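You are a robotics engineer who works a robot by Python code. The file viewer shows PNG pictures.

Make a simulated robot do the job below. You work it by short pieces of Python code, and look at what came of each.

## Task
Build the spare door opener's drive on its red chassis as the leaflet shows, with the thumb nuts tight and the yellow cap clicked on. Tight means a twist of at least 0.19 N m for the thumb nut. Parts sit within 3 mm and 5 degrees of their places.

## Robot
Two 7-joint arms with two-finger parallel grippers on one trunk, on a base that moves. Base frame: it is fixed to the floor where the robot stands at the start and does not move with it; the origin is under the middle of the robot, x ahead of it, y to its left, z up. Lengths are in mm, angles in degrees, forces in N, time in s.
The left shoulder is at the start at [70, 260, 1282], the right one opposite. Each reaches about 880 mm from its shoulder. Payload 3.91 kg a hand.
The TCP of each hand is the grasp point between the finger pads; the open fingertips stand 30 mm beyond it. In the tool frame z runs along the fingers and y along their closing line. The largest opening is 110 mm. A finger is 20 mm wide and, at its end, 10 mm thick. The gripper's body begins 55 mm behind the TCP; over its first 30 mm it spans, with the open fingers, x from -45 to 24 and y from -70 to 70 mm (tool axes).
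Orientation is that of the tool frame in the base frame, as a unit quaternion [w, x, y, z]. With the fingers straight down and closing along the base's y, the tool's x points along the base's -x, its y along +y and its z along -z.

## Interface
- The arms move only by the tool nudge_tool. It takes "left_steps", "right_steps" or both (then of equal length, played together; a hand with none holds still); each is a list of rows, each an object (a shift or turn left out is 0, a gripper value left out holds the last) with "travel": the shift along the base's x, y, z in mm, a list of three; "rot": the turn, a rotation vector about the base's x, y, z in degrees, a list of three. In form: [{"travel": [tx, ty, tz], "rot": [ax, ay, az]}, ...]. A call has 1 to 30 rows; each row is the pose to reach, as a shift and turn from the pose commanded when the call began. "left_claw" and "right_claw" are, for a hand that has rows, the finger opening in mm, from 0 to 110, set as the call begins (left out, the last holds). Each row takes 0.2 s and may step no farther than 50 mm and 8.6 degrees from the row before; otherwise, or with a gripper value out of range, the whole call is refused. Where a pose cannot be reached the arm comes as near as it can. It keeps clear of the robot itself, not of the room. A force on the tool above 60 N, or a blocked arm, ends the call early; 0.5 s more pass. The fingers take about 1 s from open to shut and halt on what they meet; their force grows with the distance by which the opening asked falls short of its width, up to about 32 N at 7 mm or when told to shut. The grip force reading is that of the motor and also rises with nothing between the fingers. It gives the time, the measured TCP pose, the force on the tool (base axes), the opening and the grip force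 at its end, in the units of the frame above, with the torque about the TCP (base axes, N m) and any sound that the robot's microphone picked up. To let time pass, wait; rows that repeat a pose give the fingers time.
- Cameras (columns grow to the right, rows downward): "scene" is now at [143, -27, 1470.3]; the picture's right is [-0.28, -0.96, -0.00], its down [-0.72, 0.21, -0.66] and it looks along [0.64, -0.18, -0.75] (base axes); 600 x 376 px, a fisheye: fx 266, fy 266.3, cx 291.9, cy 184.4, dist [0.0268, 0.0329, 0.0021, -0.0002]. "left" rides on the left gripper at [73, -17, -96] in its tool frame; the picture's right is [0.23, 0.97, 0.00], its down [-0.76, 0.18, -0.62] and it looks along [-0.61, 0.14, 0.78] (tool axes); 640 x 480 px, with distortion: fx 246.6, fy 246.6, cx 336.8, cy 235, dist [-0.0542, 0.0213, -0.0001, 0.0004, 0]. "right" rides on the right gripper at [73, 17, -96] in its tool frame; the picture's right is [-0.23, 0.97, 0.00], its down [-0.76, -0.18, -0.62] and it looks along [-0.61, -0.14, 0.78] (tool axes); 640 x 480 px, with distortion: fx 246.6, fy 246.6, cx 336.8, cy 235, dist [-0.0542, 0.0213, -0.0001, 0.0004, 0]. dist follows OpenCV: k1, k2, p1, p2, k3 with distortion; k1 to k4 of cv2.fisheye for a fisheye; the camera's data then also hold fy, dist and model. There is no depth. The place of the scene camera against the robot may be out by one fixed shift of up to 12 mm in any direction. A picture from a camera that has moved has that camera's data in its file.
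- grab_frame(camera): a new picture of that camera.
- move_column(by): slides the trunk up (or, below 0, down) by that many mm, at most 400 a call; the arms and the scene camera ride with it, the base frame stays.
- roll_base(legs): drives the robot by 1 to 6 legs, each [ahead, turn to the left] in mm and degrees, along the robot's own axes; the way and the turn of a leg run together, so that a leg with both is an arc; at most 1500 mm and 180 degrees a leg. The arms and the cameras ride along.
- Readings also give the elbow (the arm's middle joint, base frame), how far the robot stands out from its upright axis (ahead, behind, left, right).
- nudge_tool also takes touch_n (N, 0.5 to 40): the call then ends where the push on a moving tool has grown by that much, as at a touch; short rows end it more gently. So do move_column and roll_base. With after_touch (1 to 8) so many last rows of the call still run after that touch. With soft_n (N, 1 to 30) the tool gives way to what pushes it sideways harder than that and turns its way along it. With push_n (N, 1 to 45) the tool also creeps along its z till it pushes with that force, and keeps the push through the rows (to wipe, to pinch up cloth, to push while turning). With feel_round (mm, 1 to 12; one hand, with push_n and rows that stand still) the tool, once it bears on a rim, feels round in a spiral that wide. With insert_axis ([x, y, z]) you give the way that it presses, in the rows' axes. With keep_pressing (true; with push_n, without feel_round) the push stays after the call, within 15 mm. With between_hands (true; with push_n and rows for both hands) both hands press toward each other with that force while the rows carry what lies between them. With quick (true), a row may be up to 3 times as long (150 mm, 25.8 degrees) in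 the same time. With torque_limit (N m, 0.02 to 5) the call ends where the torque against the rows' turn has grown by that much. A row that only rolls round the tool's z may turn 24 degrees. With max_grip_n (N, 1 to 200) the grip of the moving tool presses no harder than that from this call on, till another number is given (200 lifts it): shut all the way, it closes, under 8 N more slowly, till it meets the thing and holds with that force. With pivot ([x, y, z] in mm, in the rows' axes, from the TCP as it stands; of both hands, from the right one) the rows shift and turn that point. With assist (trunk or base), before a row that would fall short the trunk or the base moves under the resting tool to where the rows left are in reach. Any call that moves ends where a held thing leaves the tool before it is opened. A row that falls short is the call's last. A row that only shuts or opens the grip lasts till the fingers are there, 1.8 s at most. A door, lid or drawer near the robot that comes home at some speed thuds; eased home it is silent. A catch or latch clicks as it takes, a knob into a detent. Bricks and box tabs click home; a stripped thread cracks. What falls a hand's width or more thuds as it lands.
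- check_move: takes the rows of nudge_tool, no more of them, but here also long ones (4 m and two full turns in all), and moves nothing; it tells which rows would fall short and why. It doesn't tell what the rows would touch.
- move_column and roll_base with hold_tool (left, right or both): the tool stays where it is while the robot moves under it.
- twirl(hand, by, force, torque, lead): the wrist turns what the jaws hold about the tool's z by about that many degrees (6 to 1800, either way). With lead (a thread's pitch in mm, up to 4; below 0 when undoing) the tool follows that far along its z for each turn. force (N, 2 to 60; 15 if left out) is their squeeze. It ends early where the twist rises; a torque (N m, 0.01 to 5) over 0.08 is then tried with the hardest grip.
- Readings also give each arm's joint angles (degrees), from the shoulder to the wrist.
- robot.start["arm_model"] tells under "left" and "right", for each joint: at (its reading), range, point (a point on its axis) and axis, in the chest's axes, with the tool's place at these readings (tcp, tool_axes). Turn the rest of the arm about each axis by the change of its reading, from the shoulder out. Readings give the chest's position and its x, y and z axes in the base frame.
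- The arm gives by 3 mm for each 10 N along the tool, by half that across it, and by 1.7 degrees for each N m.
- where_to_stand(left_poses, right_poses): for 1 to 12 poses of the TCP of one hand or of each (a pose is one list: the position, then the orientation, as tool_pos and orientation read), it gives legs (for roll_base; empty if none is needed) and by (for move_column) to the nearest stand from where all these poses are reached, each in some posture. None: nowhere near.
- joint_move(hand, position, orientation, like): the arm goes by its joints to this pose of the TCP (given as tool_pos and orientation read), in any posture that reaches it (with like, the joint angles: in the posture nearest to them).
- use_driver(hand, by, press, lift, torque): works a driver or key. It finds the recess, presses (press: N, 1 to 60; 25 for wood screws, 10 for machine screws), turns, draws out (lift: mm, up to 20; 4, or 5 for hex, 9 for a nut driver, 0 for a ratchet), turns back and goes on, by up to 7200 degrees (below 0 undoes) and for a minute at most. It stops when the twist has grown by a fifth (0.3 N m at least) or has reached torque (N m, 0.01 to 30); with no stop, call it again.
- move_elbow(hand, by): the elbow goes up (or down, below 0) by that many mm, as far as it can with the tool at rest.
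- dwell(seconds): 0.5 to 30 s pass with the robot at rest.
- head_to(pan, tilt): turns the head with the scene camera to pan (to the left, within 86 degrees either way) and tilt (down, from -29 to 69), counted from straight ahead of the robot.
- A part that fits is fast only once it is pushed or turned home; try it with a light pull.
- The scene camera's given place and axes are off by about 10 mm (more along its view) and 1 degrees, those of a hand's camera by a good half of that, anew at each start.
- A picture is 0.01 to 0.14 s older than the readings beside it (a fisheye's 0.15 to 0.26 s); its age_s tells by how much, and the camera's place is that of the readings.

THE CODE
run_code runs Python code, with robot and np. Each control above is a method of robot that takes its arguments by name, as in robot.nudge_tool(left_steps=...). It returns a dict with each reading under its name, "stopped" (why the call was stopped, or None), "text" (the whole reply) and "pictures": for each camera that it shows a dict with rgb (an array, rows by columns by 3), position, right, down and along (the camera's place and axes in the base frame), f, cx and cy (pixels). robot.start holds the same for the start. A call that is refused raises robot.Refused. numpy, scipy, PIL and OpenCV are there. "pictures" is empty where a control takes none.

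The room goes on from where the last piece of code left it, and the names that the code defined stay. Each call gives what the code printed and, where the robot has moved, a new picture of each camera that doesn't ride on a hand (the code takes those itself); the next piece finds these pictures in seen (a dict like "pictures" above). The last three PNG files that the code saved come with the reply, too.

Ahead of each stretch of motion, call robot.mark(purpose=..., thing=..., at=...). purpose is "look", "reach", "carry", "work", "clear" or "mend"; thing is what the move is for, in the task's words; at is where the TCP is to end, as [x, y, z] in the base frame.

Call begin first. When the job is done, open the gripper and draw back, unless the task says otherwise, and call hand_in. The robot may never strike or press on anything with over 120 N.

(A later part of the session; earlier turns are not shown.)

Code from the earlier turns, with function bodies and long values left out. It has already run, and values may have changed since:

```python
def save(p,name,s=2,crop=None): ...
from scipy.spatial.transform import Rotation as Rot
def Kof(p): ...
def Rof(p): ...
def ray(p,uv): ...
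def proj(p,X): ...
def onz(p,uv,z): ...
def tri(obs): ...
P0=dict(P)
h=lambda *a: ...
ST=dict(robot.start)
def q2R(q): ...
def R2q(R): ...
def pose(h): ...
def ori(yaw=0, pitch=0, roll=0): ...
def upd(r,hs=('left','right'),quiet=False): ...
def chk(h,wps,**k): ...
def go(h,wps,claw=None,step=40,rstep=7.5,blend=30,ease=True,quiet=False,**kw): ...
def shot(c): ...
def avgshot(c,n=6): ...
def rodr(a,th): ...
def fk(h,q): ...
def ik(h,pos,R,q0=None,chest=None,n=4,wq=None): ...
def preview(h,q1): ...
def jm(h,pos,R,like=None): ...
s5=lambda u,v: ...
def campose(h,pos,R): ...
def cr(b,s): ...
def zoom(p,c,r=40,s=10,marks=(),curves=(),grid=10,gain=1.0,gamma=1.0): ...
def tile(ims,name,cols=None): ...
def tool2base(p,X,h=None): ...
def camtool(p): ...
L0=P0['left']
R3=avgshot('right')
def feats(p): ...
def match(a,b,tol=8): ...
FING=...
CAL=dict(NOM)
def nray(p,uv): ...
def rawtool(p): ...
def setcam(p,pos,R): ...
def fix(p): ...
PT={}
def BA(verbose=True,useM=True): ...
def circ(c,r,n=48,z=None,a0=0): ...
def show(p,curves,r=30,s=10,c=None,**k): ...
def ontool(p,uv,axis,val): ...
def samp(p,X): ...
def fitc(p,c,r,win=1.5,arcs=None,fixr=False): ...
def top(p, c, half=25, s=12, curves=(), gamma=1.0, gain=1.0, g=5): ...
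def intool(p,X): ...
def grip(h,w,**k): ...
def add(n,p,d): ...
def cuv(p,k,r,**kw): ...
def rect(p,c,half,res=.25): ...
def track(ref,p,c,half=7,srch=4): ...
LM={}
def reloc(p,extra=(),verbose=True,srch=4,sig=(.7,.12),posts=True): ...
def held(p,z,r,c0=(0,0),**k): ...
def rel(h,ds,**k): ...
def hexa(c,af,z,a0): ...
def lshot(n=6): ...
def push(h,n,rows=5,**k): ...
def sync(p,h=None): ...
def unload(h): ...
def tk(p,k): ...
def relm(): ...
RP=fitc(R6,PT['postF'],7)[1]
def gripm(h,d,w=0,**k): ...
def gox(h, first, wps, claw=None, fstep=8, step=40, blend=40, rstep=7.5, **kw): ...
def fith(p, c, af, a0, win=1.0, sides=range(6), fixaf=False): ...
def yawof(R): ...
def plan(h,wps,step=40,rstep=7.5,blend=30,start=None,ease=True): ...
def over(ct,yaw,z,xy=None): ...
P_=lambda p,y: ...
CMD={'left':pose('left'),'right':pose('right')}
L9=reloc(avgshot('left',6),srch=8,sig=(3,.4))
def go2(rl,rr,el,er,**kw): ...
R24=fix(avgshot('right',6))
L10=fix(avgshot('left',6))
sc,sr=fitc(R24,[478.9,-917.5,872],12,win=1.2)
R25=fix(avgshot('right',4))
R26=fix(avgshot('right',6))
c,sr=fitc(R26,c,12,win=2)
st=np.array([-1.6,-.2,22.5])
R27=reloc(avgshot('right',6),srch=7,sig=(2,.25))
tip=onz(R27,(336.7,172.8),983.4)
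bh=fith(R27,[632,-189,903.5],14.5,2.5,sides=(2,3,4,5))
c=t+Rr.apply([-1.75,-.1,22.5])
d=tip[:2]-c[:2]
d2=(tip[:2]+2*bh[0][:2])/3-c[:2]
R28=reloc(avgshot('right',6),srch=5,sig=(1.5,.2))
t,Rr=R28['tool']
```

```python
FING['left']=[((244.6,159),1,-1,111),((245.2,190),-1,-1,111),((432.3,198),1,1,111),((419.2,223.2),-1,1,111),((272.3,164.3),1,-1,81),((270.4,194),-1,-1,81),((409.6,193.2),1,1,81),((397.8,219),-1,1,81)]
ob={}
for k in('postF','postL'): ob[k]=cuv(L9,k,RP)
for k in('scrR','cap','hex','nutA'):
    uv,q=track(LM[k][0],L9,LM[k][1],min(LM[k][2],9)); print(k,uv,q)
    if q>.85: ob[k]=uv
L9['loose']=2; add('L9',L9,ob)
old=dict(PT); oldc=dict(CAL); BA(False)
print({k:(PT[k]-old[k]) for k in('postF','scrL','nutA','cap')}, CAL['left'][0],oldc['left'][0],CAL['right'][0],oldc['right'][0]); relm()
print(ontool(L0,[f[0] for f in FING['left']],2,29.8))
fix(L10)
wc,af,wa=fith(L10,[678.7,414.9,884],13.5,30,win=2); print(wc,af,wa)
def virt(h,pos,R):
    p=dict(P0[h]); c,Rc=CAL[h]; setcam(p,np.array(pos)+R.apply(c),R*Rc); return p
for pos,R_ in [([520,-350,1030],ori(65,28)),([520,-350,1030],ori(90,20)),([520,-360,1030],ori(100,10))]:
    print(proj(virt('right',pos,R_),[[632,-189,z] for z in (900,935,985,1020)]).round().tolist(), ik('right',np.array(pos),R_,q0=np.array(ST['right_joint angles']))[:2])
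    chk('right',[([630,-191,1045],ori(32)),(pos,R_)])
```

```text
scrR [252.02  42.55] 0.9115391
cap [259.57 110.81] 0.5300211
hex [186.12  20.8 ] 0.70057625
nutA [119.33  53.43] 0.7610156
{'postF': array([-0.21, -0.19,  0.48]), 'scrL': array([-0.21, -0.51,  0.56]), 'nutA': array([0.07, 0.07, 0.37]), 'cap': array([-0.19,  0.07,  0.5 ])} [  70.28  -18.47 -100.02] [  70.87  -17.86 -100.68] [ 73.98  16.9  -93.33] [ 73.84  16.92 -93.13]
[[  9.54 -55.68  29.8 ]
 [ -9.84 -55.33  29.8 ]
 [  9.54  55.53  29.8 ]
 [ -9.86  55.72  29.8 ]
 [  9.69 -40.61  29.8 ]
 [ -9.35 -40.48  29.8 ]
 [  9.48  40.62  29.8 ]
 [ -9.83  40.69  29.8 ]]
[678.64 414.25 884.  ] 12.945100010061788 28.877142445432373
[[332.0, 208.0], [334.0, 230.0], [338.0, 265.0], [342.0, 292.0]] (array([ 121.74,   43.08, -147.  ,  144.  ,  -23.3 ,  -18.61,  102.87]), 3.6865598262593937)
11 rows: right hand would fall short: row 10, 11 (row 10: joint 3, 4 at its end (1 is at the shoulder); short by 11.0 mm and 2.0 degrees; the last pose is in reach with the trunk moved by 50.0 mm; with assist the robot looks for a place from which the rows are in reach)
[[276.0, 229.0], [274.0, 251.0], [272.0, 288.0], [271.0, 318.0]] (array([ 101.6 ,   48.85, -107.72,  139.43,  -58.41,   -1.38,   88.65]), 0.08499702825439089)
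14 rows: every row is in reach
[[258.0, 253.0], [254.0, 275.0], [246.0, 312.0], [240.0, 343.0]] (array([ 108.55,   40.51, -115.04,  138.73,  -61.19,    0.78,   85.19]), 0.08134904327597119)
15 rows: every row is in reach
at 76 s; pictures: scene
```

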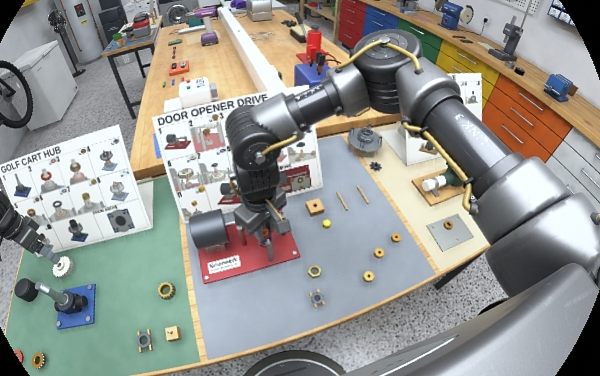

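```python
sync(R28); sync(L10)
robot.mark(purpose='clear',thing='orange spacer',at=[570,-355,1015])
grip('right',34)
p=CMD['right'][0]
rr,er=plan('right',[([p[0],p[1],1060],ori(34)),([570,-355,1015],ori(72,28))],blend=40,step=35)
rl,el=plan('left',[([wc[0],wc[1],935],ori(-20)),([wc[0],wc[1],922],ori(-20))],step=8,blend=5)
robot.mark(purpose='reach',thing='white gear',at=[wc[0],wc[1],911])
go2(rl,rr,el,er,left_claw=40,right_claw=48)
L11=fix(avgshot('left',6)); R29=reloc(avgshot('right',6),srch=5,sig=(1.5,.2))
for z in (880,882,884,886):
    print(z,fith(L10,onz(L10,proj(L10,wc),z),13,29,win=1.5)[0],fith(L11,onz(L11,proj(L11,wc),z),13,29,win=2.5))
print(L11['tool'][0])
tile([top(L11,wc,42,10,gamma=2),zoom(R29,(336,230),70,6)],'a.png')
```

```text
t 77.0 stopped: None
  right [630.5, -189.5, 938.0] [0.001, -0.277, 0.961, 0.001] F [-0.2, -0.9, -0.3] T [0.02, 0.01, -0.03] w 33.8 0.0 J [95.7, 4.3, -116.2, 97.9, -63.6, 2.1, 150.9]
   | right joints allow a turn about the tool's z of: [20.0, -330.0]
t 79.8 stopped: None
  left [678.2, 414.8, 922.9] [0.0, 0.173, 0.985, 0.001] F [0.2, 0.8, 0.5] T [0.02, 0.0, -0.01] w 39.9 0.0 J [94.8, 54.5, -122.7, 70.3, -63.5, 11.8, 87.5]
  right [570.2, -353.2, 1015.4] [0.193, -0.572, 0.785, 0.141] F [-0.4, 0.1, 0.7] T [0.01, 0.03, 0.02] w 47.8 0.0 J [99.2, 53.9, -111.3, 133.6, -48.3, -7.7, 92.9]
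   | left joints allow a turn about the tool's z of: [270.0, -90.0]
   | right joints allow a turn about the tool's z of: [80.0, -260.0]
reloc [-0.27 -1.18 -0.13 -0.05  0.03  0.03] tool [ 569.5  -355.1  1014.73] [('hex', 0.2), ('washer', 0.1)]
880 [680.12 413.85 880.  ] (array([680.47, 415.23, 880.  ]), np.float64(13.286213758772083), np.float64(28.947883345279607))
882 [679.38 414.05 882.  ] (array([679.42, 415.33, 882.  ]), np.float64(13.097744318101533), np.float64(28.888491251436598))
884 [678.64 414.25 884.  ] (array([678.37, 415.43, 884.  ]), np.float64(12.910548454456103), np.float64(28.999841119768778))
886 [677.9  414.45 886.  ] (array([677.32, 415.53, 886.  ]), np.float64(12.720149732823325), np.float64(28.8943096053637))
[677.74 415.73 922.49]
at 80 s; pictures: scene, a.png
```

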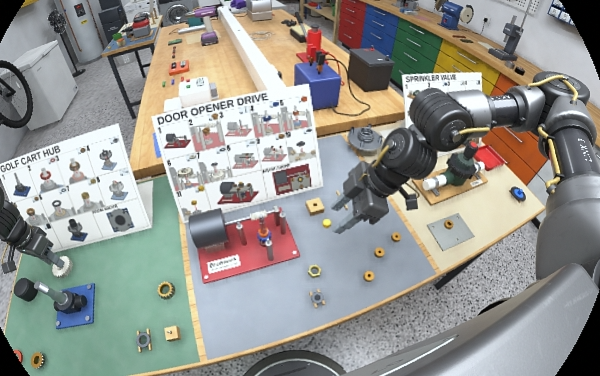

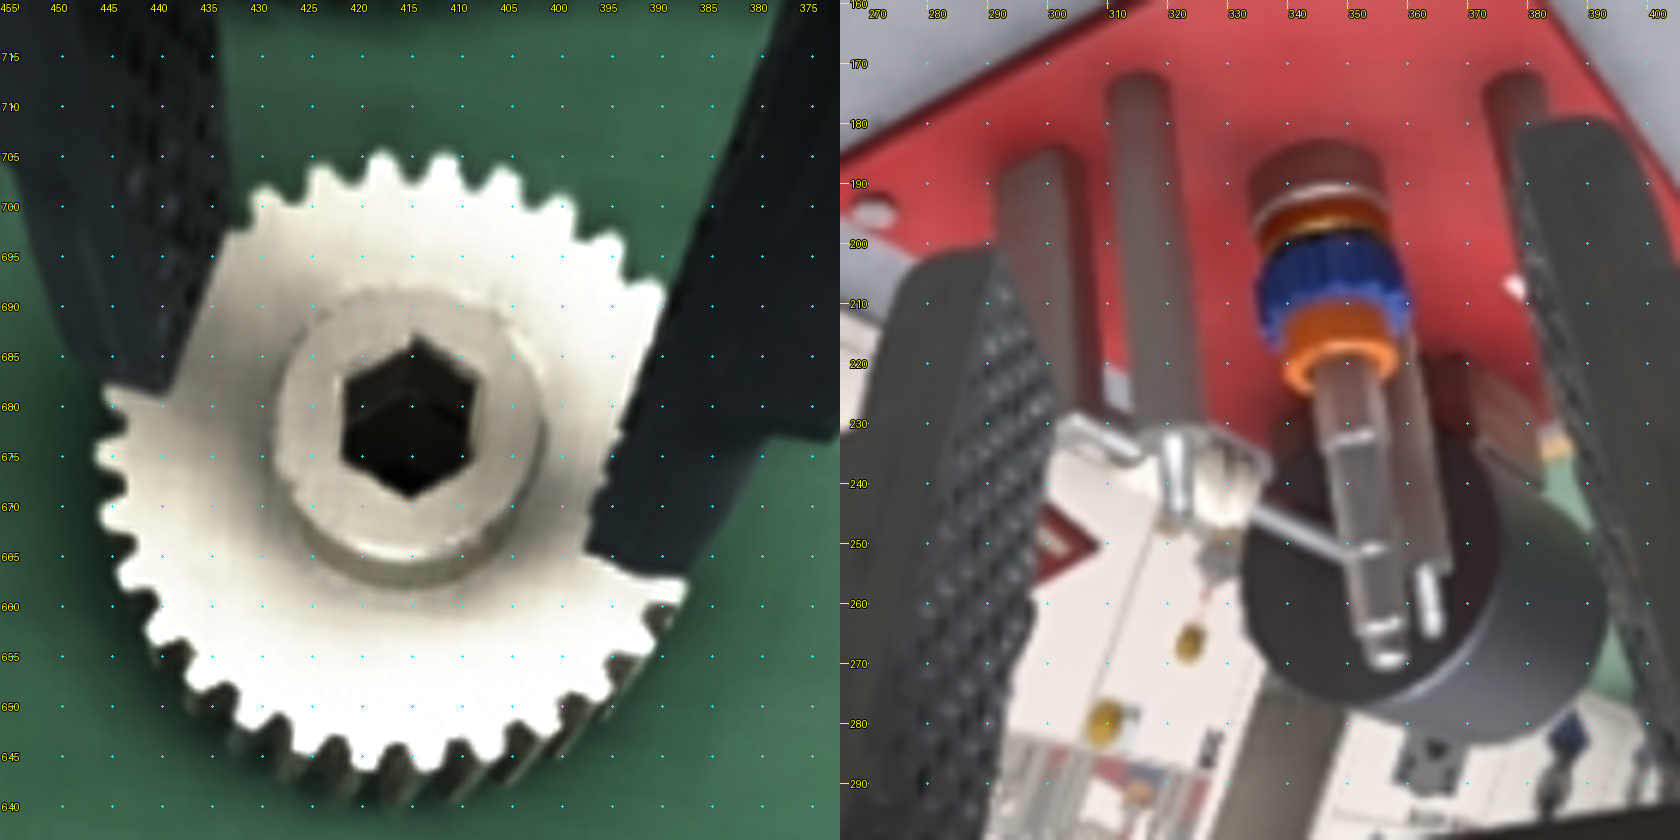

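```python
sync(L11); wc=np.array([679.3,415.3,882.])
go('left',[([wc[0],wc[1],908],ori(-20))],step=5,ease=False,touch_n=3)
grip('left',0,max_grip_n=30)
L12=fix(avgshot('left',6)); sync(L12)
c,af,wa=fith(L12,wc,13,29,win=2.5); wt=intool(L12,c); print(c,wt,af,wa,yawof(L12['tool'][1]))
tile([top(L12,c,42,10,gamma=1.5,curves=[hexa(c,af,c[2],wa+30),circ(c,13.5),circ(c,33,z=874),circ(c,33,z=860)])],'a.png')
print('shaft tip',tri([(R29,(356.8,270.3)),(R27,(336.7,172.8))]))
```

```text
t 80.9 stopped: None
  left [679.9, 414.1, 908.4] [0.0, 0.173, 0.985, 0.001] F [0.3, 0.7, 0.1] T [-0.01, 0.02, -0.01] w 39.9 0.1 J [92.5, 53.6, -122.5, 68.7, -61.9, 11.9, 87.3]
   | left joints allow a turn about the tool's z of: [270.0, -90.0]
t 81.5 stopped: None
  left [679.6, 414.3, 908.3] [0.002, 0.174, 0.985, 0.001] F [0.7, 0.6, 1.2] T [0.02, -0.02, -0.02] w 26.5 31.9 J [92.5, 53.8, -122.3, 69.0, -61.7, 11.7, 87.4]
   | left joints allow a turn about the tool's z of: [270.0, -90.0]
[679.84 414.44 882.  ] [-0.49  0.56 26.06] 13.608030785604507 29.717548481720062 -19.99754320260422
shaft tip (array([ 631.27, -190.2 ,  983.69]), [array([ 0.6, -0.3]), array([-0.6,  1. ])])
at 81 s; pictures: scene, a.png
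```

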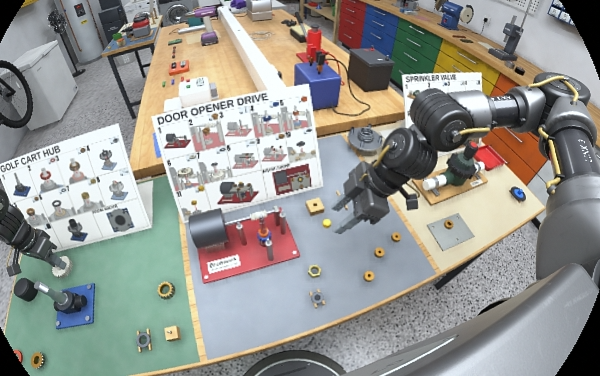

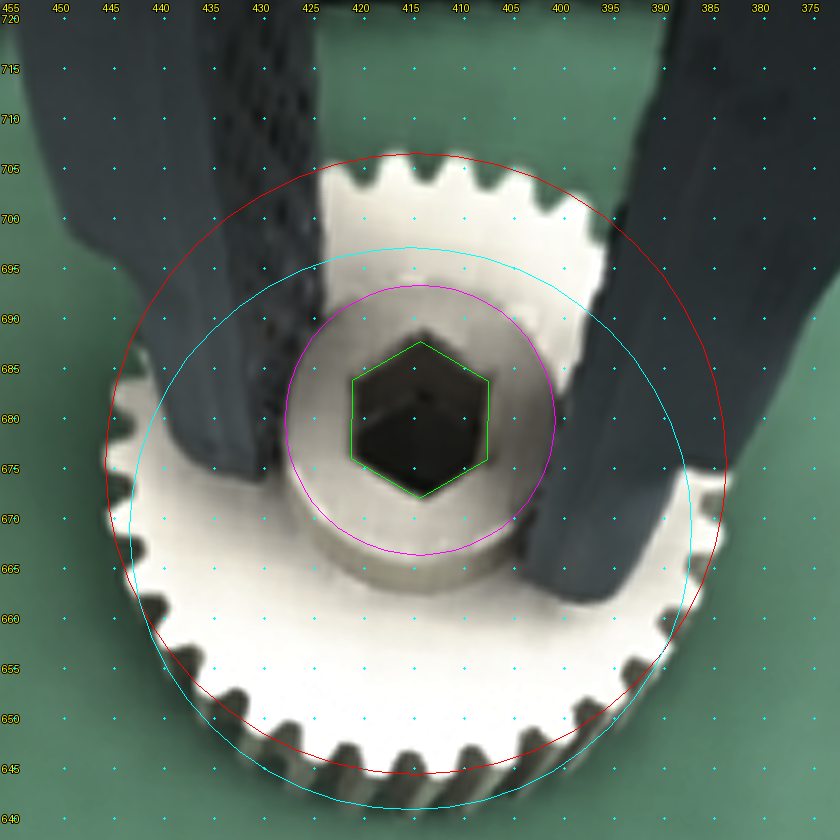

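```python
AX=np.array([631.3,-189.9])
robot.mark(purpose='carry',thing='white gear',at=list(over(wt,-46.5,964)))
gox('left',[0,0,12],[([675,410,1070],ori(-25)),(over(wt,-46.5,1080),ori(-46.5)),(over(wt,-46.5,1046),ori(-46.5))],fstep=12,blend=60,step=45)
L13=reloc(avgshot('left',6),srch=7,sig=(2,.25)); t,Rr=L13['tool']
c,af,wa=fith(L13,t+Rr.apply(wt),13.6,3,win=1.5); print(c,intool(L13,c),af,wa,CMD['left'][0])
R30=reloc(avgshot('right',6),srch=5,sig=(1.5,.2))
cv=[circ(c,33,z=c[2]-8),circ(c,33,z=c[2]-22),circ([*AX,983.6],4)]
tile([zoom(L13,(336,170),(100,80),5),show(R30,cv,(80,66),6,c=(350,250))],'a.png')
```

```text
t 86.2 stopped: None
  left [630.1, -189.8, 1045.6] [0.001, 0.394, 0.919, 0.001] F [0.0, 0.4, -1.6] T [-0.02, 0.04, -0.05] w 26.5 32.1 J [106.9, -8.7, -109.3, 88.0, -68.7, 17.4, 140.2]
   | left joints allow a turn about the tool's z of: [200.0, -30.0]
reloc [ 1.09  0.28  0.9   0.03 -0.1  -0.07] tool [ 630.77 -190.14 1046.42] [('scrR', 0.2), ('lab1', 0.2), ('postF', 0.1), ('postL', 0.2)]
[ 631.44 -190.1  1020.35] [-0.41  0.44 26.06] 13.432662580753663 4.159667629436941 [ 630.56 -189.93 1046.  ]
reloc [-0.36 -0.97 -0.86 -0.06  0.    0.02] tool [ 569.31 -354.84 1013.91] [('hex', 0.1)]
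at 86 s; pictures: scene, a.png
```

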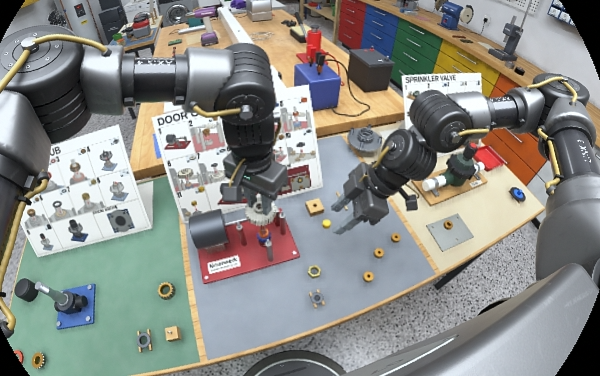

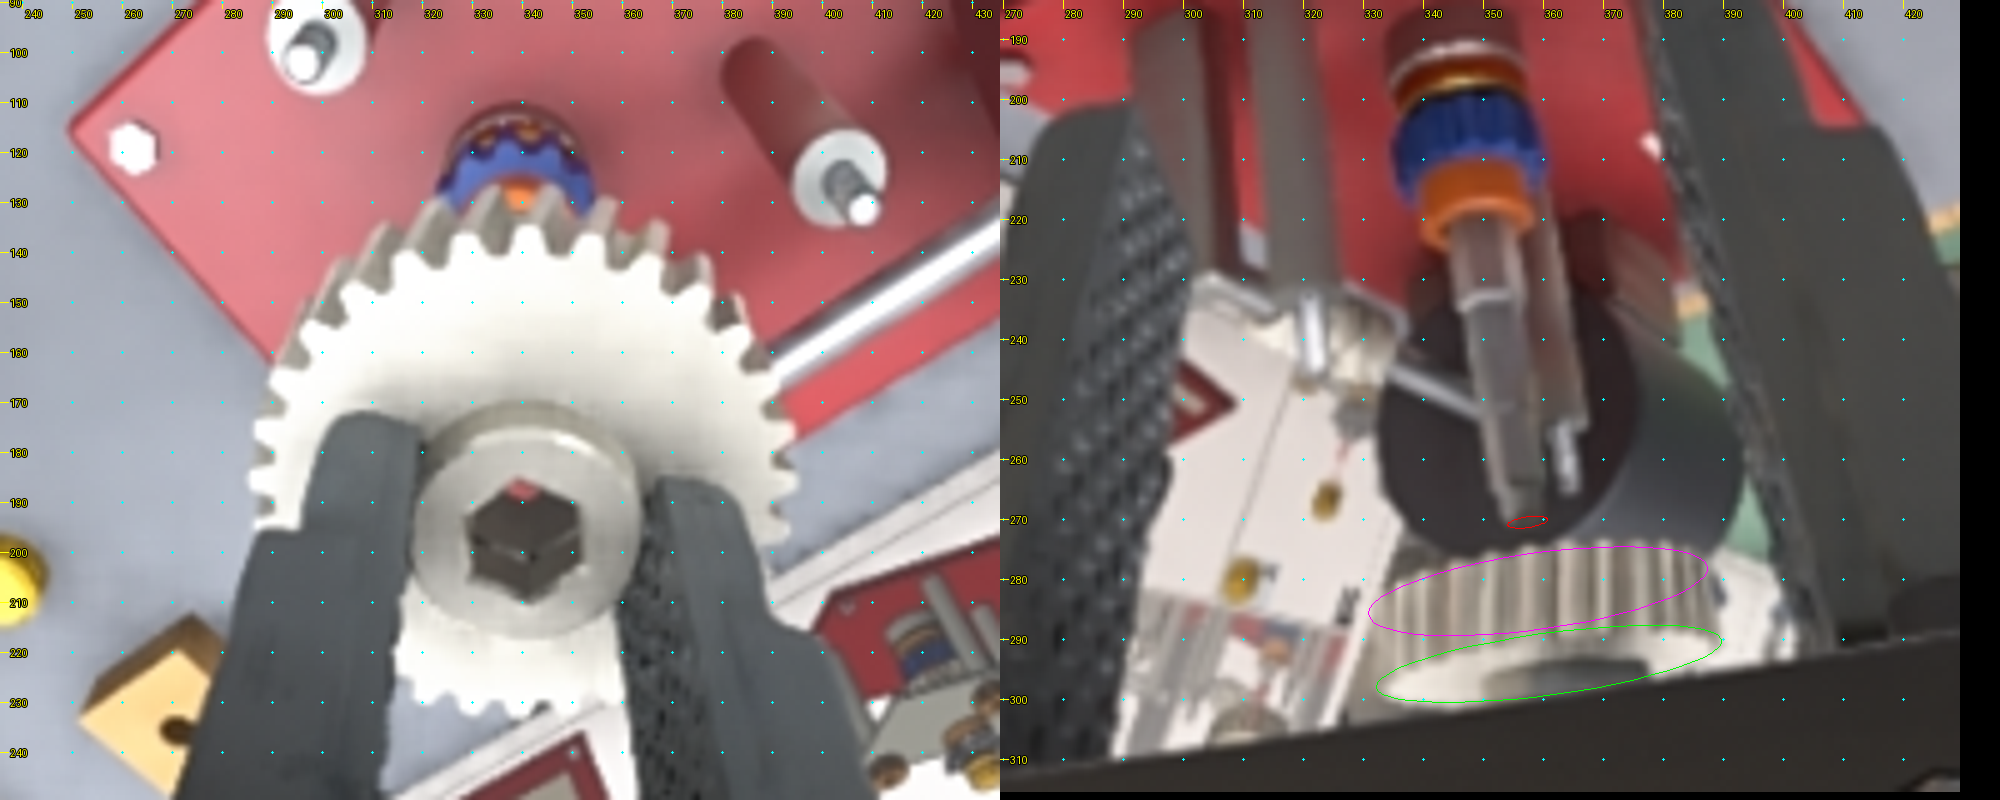

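```python
p=CMD['left'][0]
go('left',[(p+[-.3,0,-10],ori(-47.5)),(p+[.2,.4,-83.5],ori(-47.5))],step=5,blend=1,ease=False,touch_n=5)
L14=reloc(avgshot('left',6),srch=7,sig=(2,.25)); t,Rr=L14['tool']; c=t+Rr.apply(wt); print('hub top',c)
R31=avgshot('right',6); setcam(R31,R29['position'],Rot.from_matrix(Rof(R29)))
cv=[circ(c,33,z=c[2]-8),circ(c,33,z=c[2]-22)]
tile([zoom(L14,(336,200),(90,80),5),show(R31,cv,(56,50),8,c=(350,230))],'a.png')
```

```text
t 90.4 stopped: stopped in row 17 (left hand): the force on the tool changed by as much as was asked; the commanded pose now lies on the row's line, as far along as the tool got
  left [631.6, -190.7, 965.9] [0.0, 0.401, 0.916, 0.001] F [-0.4, 0.5, 1.2] T [0.02, 0.0, 0.01] w 26.5 32.1 J [98.8, -10.6, -115.3, 84.5, -64.1, 11.0, 137.9]
   | left joints allow a turn about the tool's z of: [170.0, -40.0]
   | stopped in row 17 (left hand): the force on the tool changed by as much as was asked; the commanded pose now lies on the row's line, as far along as the tool got
reloc [-0.15  0.38 -0.15 -0.07 -0.09 -0.07] tool [ 631.56 -190.38  965.97] [('scrR', 0.1), ('postF', 0.1), ('postL', 0.1)]
hub top [ 632.31 -190.35  939.91]
at 90 s; pictures: scene, a.png
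```

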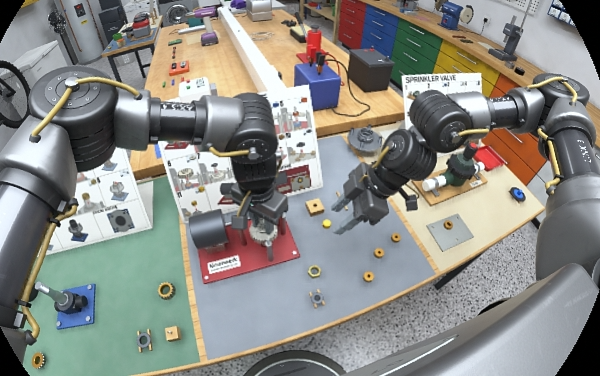

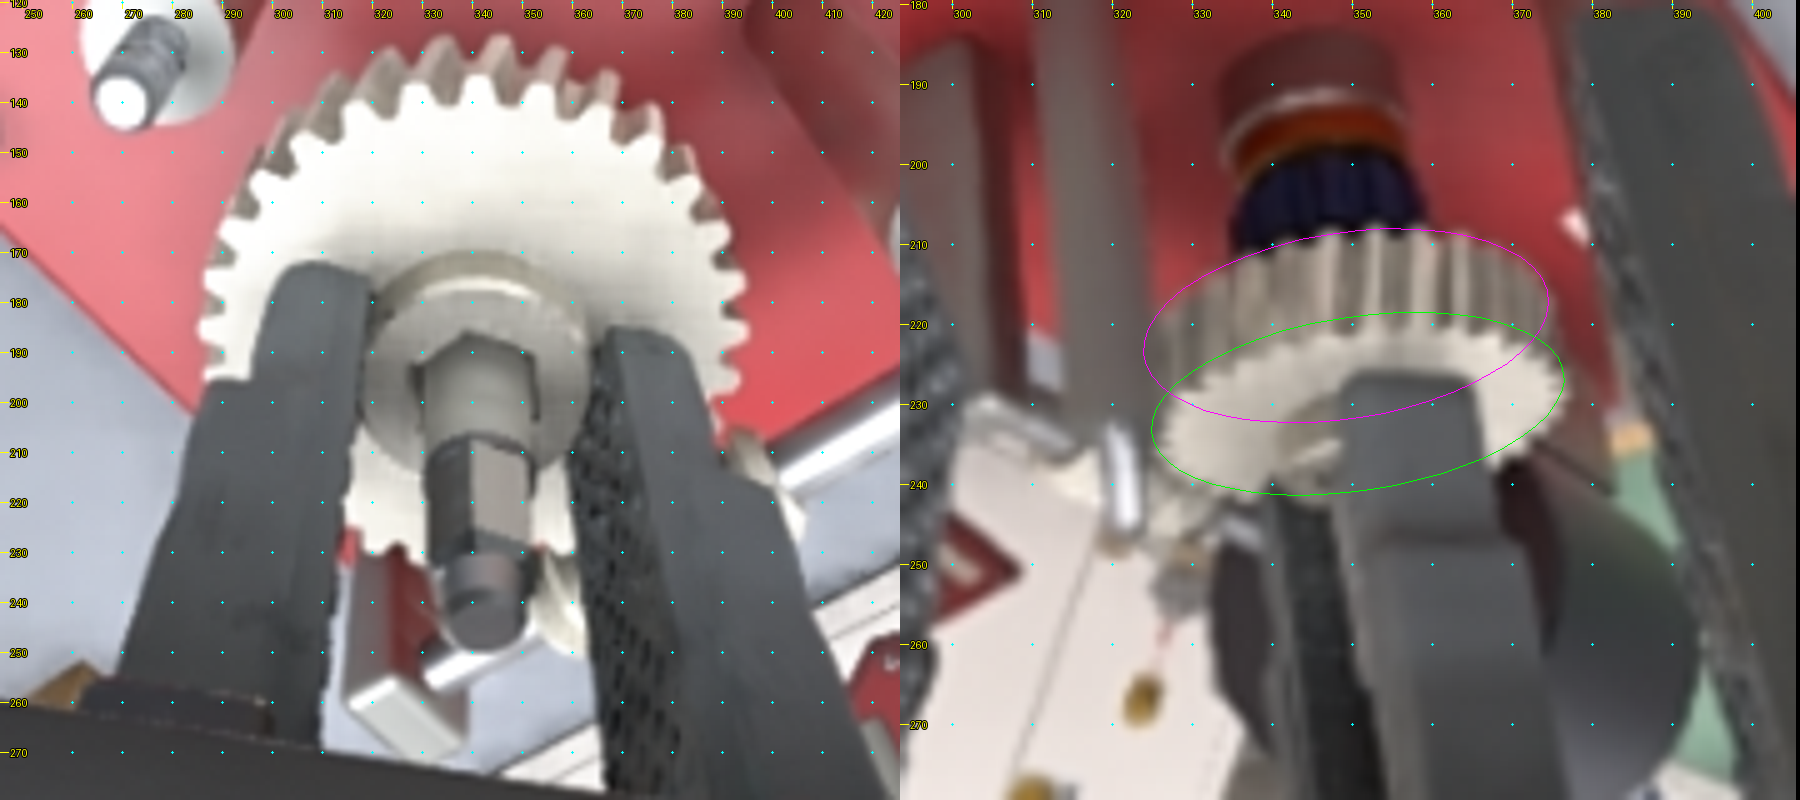

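```python
sync(L14); sync(R29)
p=CMD['left'][0]
for pos,R_ in [([560,50,1050],ori(-72,40)),([580,50,1050],ori(-78,38)),([590,60,1040],ori(-80,35))]:
    print(proj(virt('left',pos,R_),[[632,-189,z] for z in (900,950,985,1020)]).round().tolist(), ik('left',np.array(pos),R_,q0=np.array(ST['left_joint angles']))[:2])
    chk('left',[([p[0],p[1],1060],ori(-49)),(pos,R_)])
w_=PT['washer']
chk('right',[([470,-275,985],ori(160,3)),([w_[0],w_[1],930],ori(183))])
tile([top(R3,w_,35,11),top(R29,w_,35,11)],'a.png')
```

```text
[[321.0, 168.0], [316.0, 197.0], [312.0, 219.0], [309.0, 241.0]] (array([ 82.76,  61.18, -87.67, 137.31, -49.64,  -6.66,  89.67]), 0.06901639016244727)
12 rows: every row is in reach
[[324.0, 174.0], [319.0, 203.0], [316.0, 224.0], [312.0, 247.0]] (array([ 85.22,  58.32, -88.81, 130.85, -51.68,   0.41,  83.33]), 0.04208255567600091)
12 rows: every row is in reach
[[319.0, 191.0], [314.0, 219.0], [311.0, 240.0], [307.0, 263.0]] (array([ 87.06,  57.06, -91.55, 127.33, -53.33,   2.53,  79.86]), 0.03196562822564546)
12 rows: every row is in reach
18 rows: every row is in reach
at 90 s; pictures: scene, a.png
```

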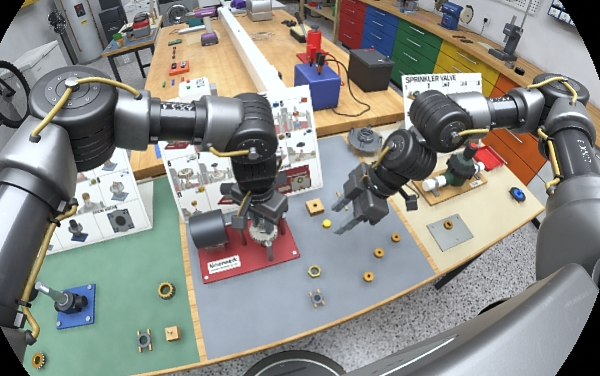

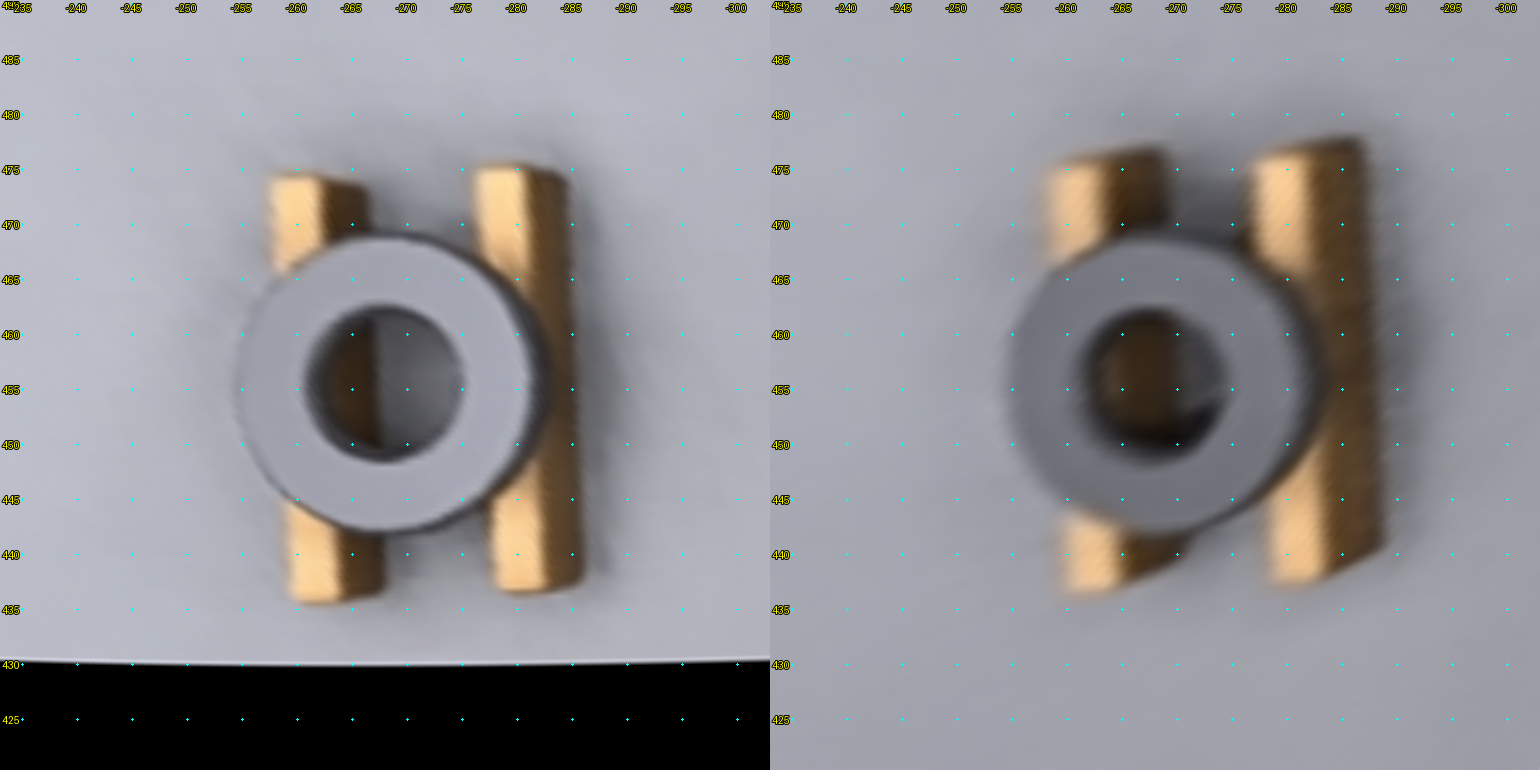

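```python
robot.mark(purpose='clear',thing='white gear',at=[575,45,1050])
grip('left',36)
rl,el=plan('left',[([p[0],p[1],1060],ori(-49)),([575,45,1050],ori(-72,40))],blend=40,step=30)
rr,er=plan('right',[([470,-275,985],ori(160,3)),([w_[0],w_[1],925],ori(182.5))],blend=40)
robot.mark(purpose='reach',thing='washer',at=[w_[0],w_[1],898])
go2(rl,rr,el,er,right_claw=40)
LS=reloc(avgshot('left',8),srch=6,sig=(1.5,.2)); R32=reloc(avgshot('right',6),srch=5,sig=(1.5,.2))
def lshot(n=6):
    p=avgshot('left',n); setcam(p,LS['position'],Rot.from_matrix(Rof(LS))); return p
c,r=fitc(R32,w_,7.1,win=3); print(c,r,fitc(R32,c,13.7),intool(R32,c))
tile([top(R32,w_,35,11),zoom(LS,(336,200),64,6)],'a.png')
```

```text
t 90.9 stopped: None
  left [631.0, -189.3, 966.5] [0.0, 0.401, 0.916, 0.001] F [0.1, -0.1, -0.5] T [-0.01, 0.03, 0.01] w 35.6 0.1 J [98.7, -10.4, -115.3, 84.6, -64.1, 10.9, 137.8]
   | left joints allow a turn about the tool's z of: [170.0, -40.0]
t 95.0 stopped: None
  left [574.5, 46.7, 1050.3] [0.278, 0.554, 0.759, -0.201] F [-0.3, 0.1, 1.1] T [-0.01, 0.01, -0.01] w 35.6 0.0 J [95.8, 58.5, -106.1, 134.1, -39.6, -5.7, 88.0]
  right [455.0, -266.8, 925.5] [0.001, 1.0, 0.021, -0.001] F [-0.1, -0.3, 0.2] T [0.02, -0.02, -0.02] w 41.9 0.0 J [91.2, 7.9, -118.8, 137.7, -69.0, -19.8, 33.8]
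   | left joints allow a turn about the tool's z of: [260.0, -80.0]
   | right joints allow a turn about the tool's z of: [140.0, -200.0]
reloc [ 0.18  2.66  0.41 -0.01 -0.01 -0.  ] tool [ 575.12   49.4  1050.28] [('lab2', 0.4), ('postF', 0.6)]
reloc [ 1.53 -0.68 -0.09 -0.01 -0.02 -0.01] tool [ 456.33 -266.96  924.5 ] [('hex', 0.0)]
[ 455.6  -267.97  869.88] 7.126499403603075 (array([ 455.99, -267.99,  869.88]), np.float64(14.02823717272527)) [-0.72  0.93 54.62]
at 95 s; pictures: scene, a.png
```

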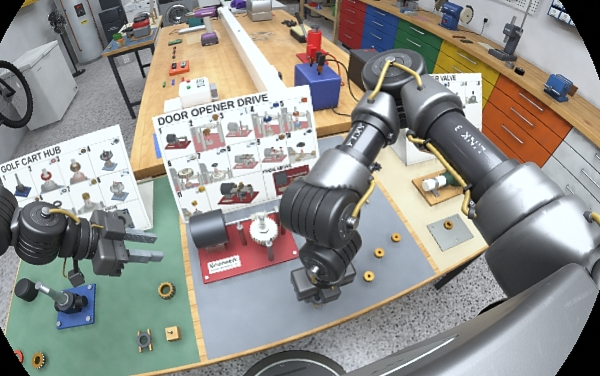

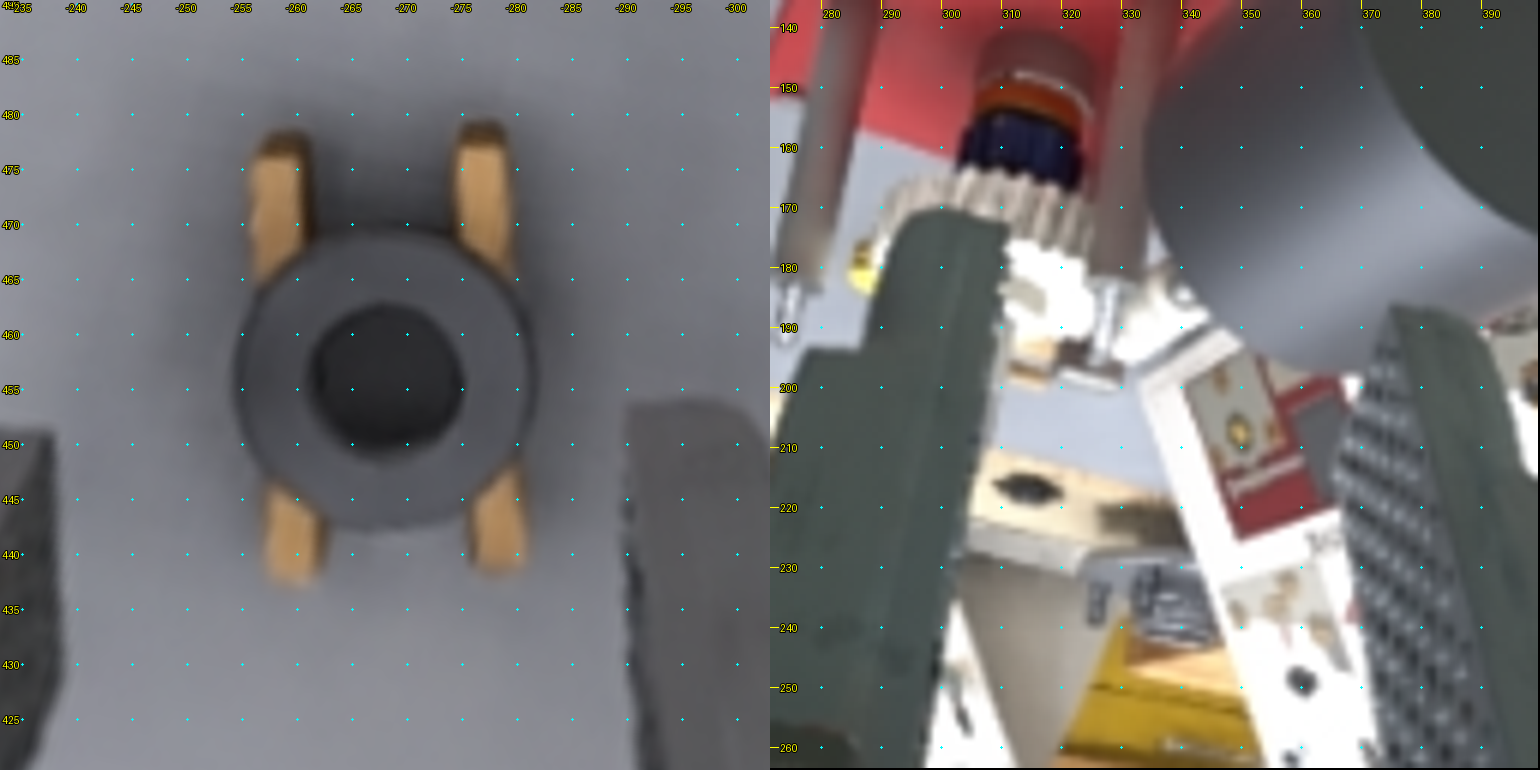

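```python
sync(R32); wc_=np.array([455.8,-268,869.9])
rr,er=plan('right',[([455.8,-268,910],ori(182.5)),([455.8,-268,897.5],ori(182.5))],step=10,blend=3)
go2([{'travel':[0,0,0]}],rr,CMD['left'],er,left_claw=110)
R33=reloc(avgshot('right',4),srch=5,sig=(1.5,.2)); c=fitc(R33,wc_,7.1,win=3)[0]; print(intool(R33,c))
d=c-R33['tool'][0]; d[2]=0; assert np.abs(d).max()<3
gripm('right',d if np.abs(d).max()>.6 else [0,0,0],max_grip_n=16)
R34=reloc(avgshot('right',6),srch=5,sig=(1.5,.2)); c,r=fitc(R34,c,7.1,win=2); wst=intool(R34,c); print(wst,r)
tile([top(R34,c,30,12,gamma=.7,curves=[circ(c,14),circ(c,7.1)])],'b.png')
```

```text
t 96.5 stopped: None
  left [574.6, 46.5, 1049.8] [0.278, 0.554, 0.758, -0.202] F [0.4, -0.3, 0.6] T [0.03, -0.03, 0.01] w 109.9 0.0 J [95.8, 58.4, -106.0, 134.1, -39.5, -5.8, 88.0]
  right [454.5, -267.1, 897.7] [0.001, 1.0, 0.02, -0.001] F [-0.4, 0.1, -0.3] T [0.0, -0.01, 0.01] w 41.9 0.1 J [87.1, 8.5, -120.6, 134.3, -68.8, -23.2, 30.2]
   | left joints allow a turn about the tool's z of: [260.0, -80.0]
   | right joints allow a turn about the tool's z of: [140.0, -200.0]
reloc [0. 0. 0. 0. 0. 0.] tool [ 454.22 -267.24  897.59] []
[-0.44  0.02 27.69]
t 97.8 stopped: None
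  right [455.0, -267.1, 899.1] [0.001, 1.0, 0.02, -0.001] F [-0.3, -0.3, 0.2] T [-0.01, 0.03, -0.04] w 27.2 14.1 J [87.0, 8.5, -120.6, 134.4, -68.9, -23.3, 30.4]
   | right joints allow a turn about the tool's z of: [140.0, -200.0]
reloc [0. 0. 0. 0. 0. 0.] tool [ 454.45 -266.63  898.44] []
[-1.   -0.13 28.54] 7.18116388238224
at 98 s; pictures: scene, b.png
```

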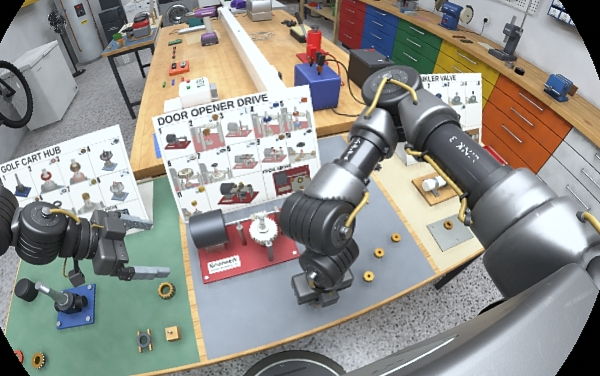

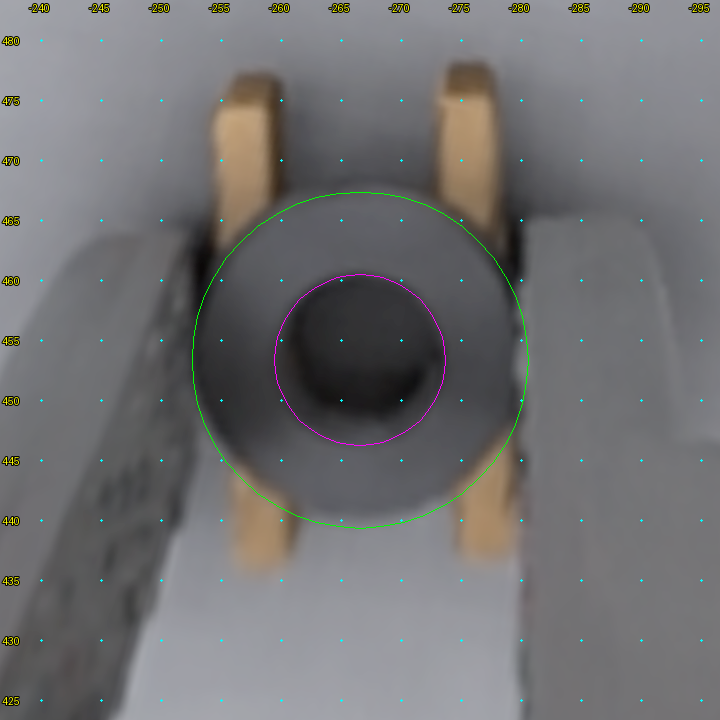

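```python
wst=np.array([-.8,-.1,28.3]); AX=np.array([632,-190.])
robot.mark(purpose='carry',thing='washer',at=list(over(wst,182.5,973)))
gox('right',[0,0,12],[([475,-262,985],ori(182.5)),(over(wst,182.5,1075)+[-30,-10,0],ori(182.5)),(over(wst,182.5,1066),ori(182.5)),(over(wst,182.5,1050),ori(182.5))],fstep=8,blend=40,step=35)
R35=reloc(avgshot('right',6),srch=6,sig=(1.5,.2)); t,Rr=R35['tool']; print(held(R35,28.3,7.1,wst[:2]),held(R35,28.3,14,wst[:2]),CMD['right'][0])
LS=reloc(avgshot('left',8),srch=6,sig=(1.5,.2))
c=t+Rr.apply(wst); cv=[circ(c,14),circ([*AX,983.8],4)]
tile([show(R35,cv,60,7,c=(336,180)),show(LS,cv,42,10,c=(305,215))],'a.png')
```

```text
t 100.8 stopped: None
  right [633.3, -188.2, 1050.5] [0.001, 1.0, 0.02, -0.001] F [0.5, 1.1, -0.2] T [0.01, 0.01, -0.02] w 27.2 14.4 J [108.0, 5.8, -110.2, 102.3, -68.5, 13.8, 4.0]
   | right joints allow a turn about the tool's z of: [170.0, -190.0]
reloc [ 1.5  -0.78  0.43 -0.11 -0.16  0.07] tool [ 633.79 -188.44 1051.04] [('scrL', 0.1), ('scrR', 0.6), ('postL', 0.1), ('postR', 0.2)]
(array([ 634.  , -188.49, 1022.74]), array([ 0.19, -0.06, 28.3 ]), np.float64(6.225059882629072)) (array([ 633.93, -188.54, 1022.74]), array([ 0.12, -0.  , 28.3 ]), np.float64(14.09541993884905)) [ 632.8  -190.07 1050.  ]
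reloc [ 0.81  0.54 -0.57  0.09 -0.01  0.07] tool [ 575.35   47.49 1049.55] [('scrL', 0.4), ('lab2', 1.1)]
at 101 s; pictures: scene, a.png
```

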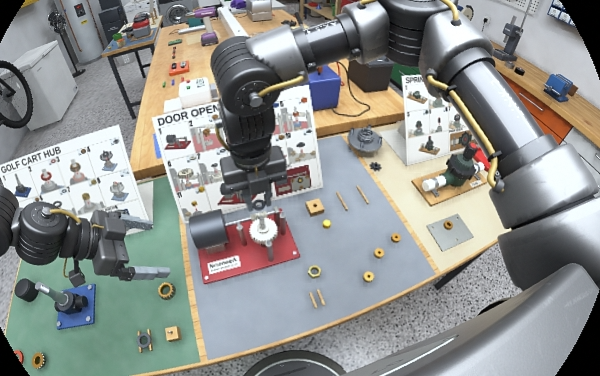

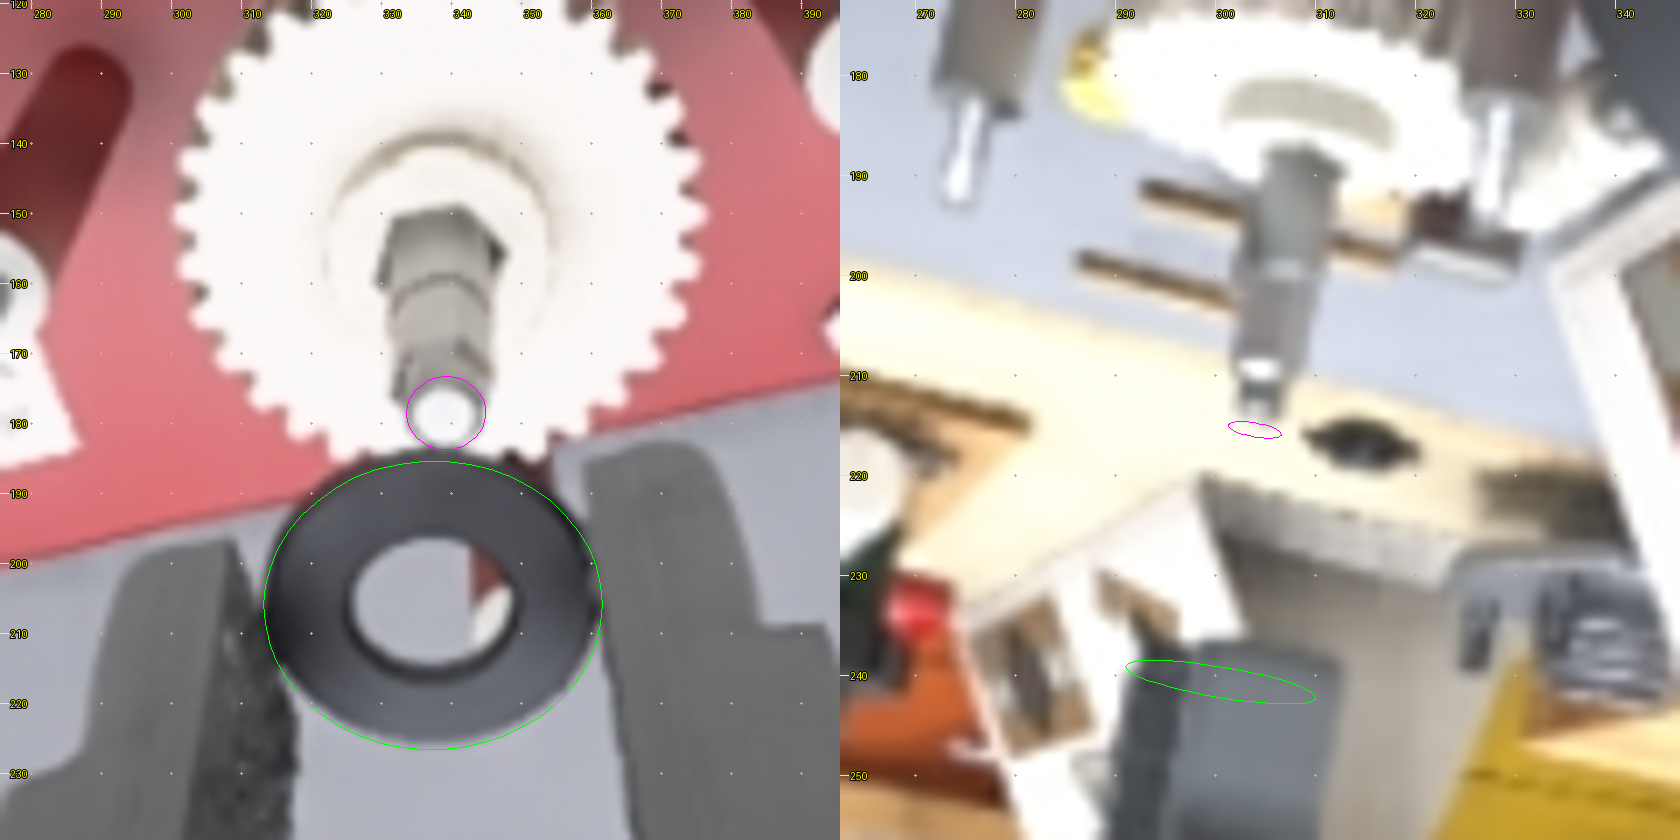

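```python
tip=onz(R35,(338.9,179.0),983.6); wst=np.array([-.45,-.05,29.3]); c=t+Rr.apply(wst); d=tip[:2]-c[:2]; print(tip,d, fith(R35,[632,-190,939.9],13.6,3,sides=(-1,0,1)))
sync(R35)
rel('right',[[d[0],d[1],-25],[d[0],d[1],-52]],step=5,blend=1,ease=False,touch_n=3)
R36=reloc(avgshot('right',6),srch=6,sig=(1.5,.2)); t,Rr=R36['tool']; c=t+Rr.apply(wst); print(c)
tile([show(R36,[circ(c,14),circ([*tip[:2],983.6],3.2)],40,10,gamma=.7)],'a.png')
```

```text
[ 631.66 -189.69  983.6 ] [-1.7  -1.17] (array([ 630.17, -189.7 ,  939.9 ]), np.float64(14.892386620827967), np.float64(0.9669668519430532))
t 103.4 stopped: None
  right [630.0, -190.1, 997.4] [0.001, 1.0, 0.021, -0.001] F [0.2, 0.5, 0.5] T [0.02, -0.01, -0.02] w 27.2 13.9 J [102.2, 5.3, -112.9, 101.5, -66.4, 7.8, 3.3]
   | right joints allow a turn about the tool's z of: [170.0, -180.0]
reloc [ 1.49 -0.44  0.68 -0.18 -0.17 -0.02] tool [ 630.91 -191.06  998.2 ] [('scrL', 0.0), ('scrR', 0.6), ('postL', 0.2), ('postR', 0.3)]
[ 630.48 -191.14  968.9 ]
at 103 s; pictures: scene, a.png
```

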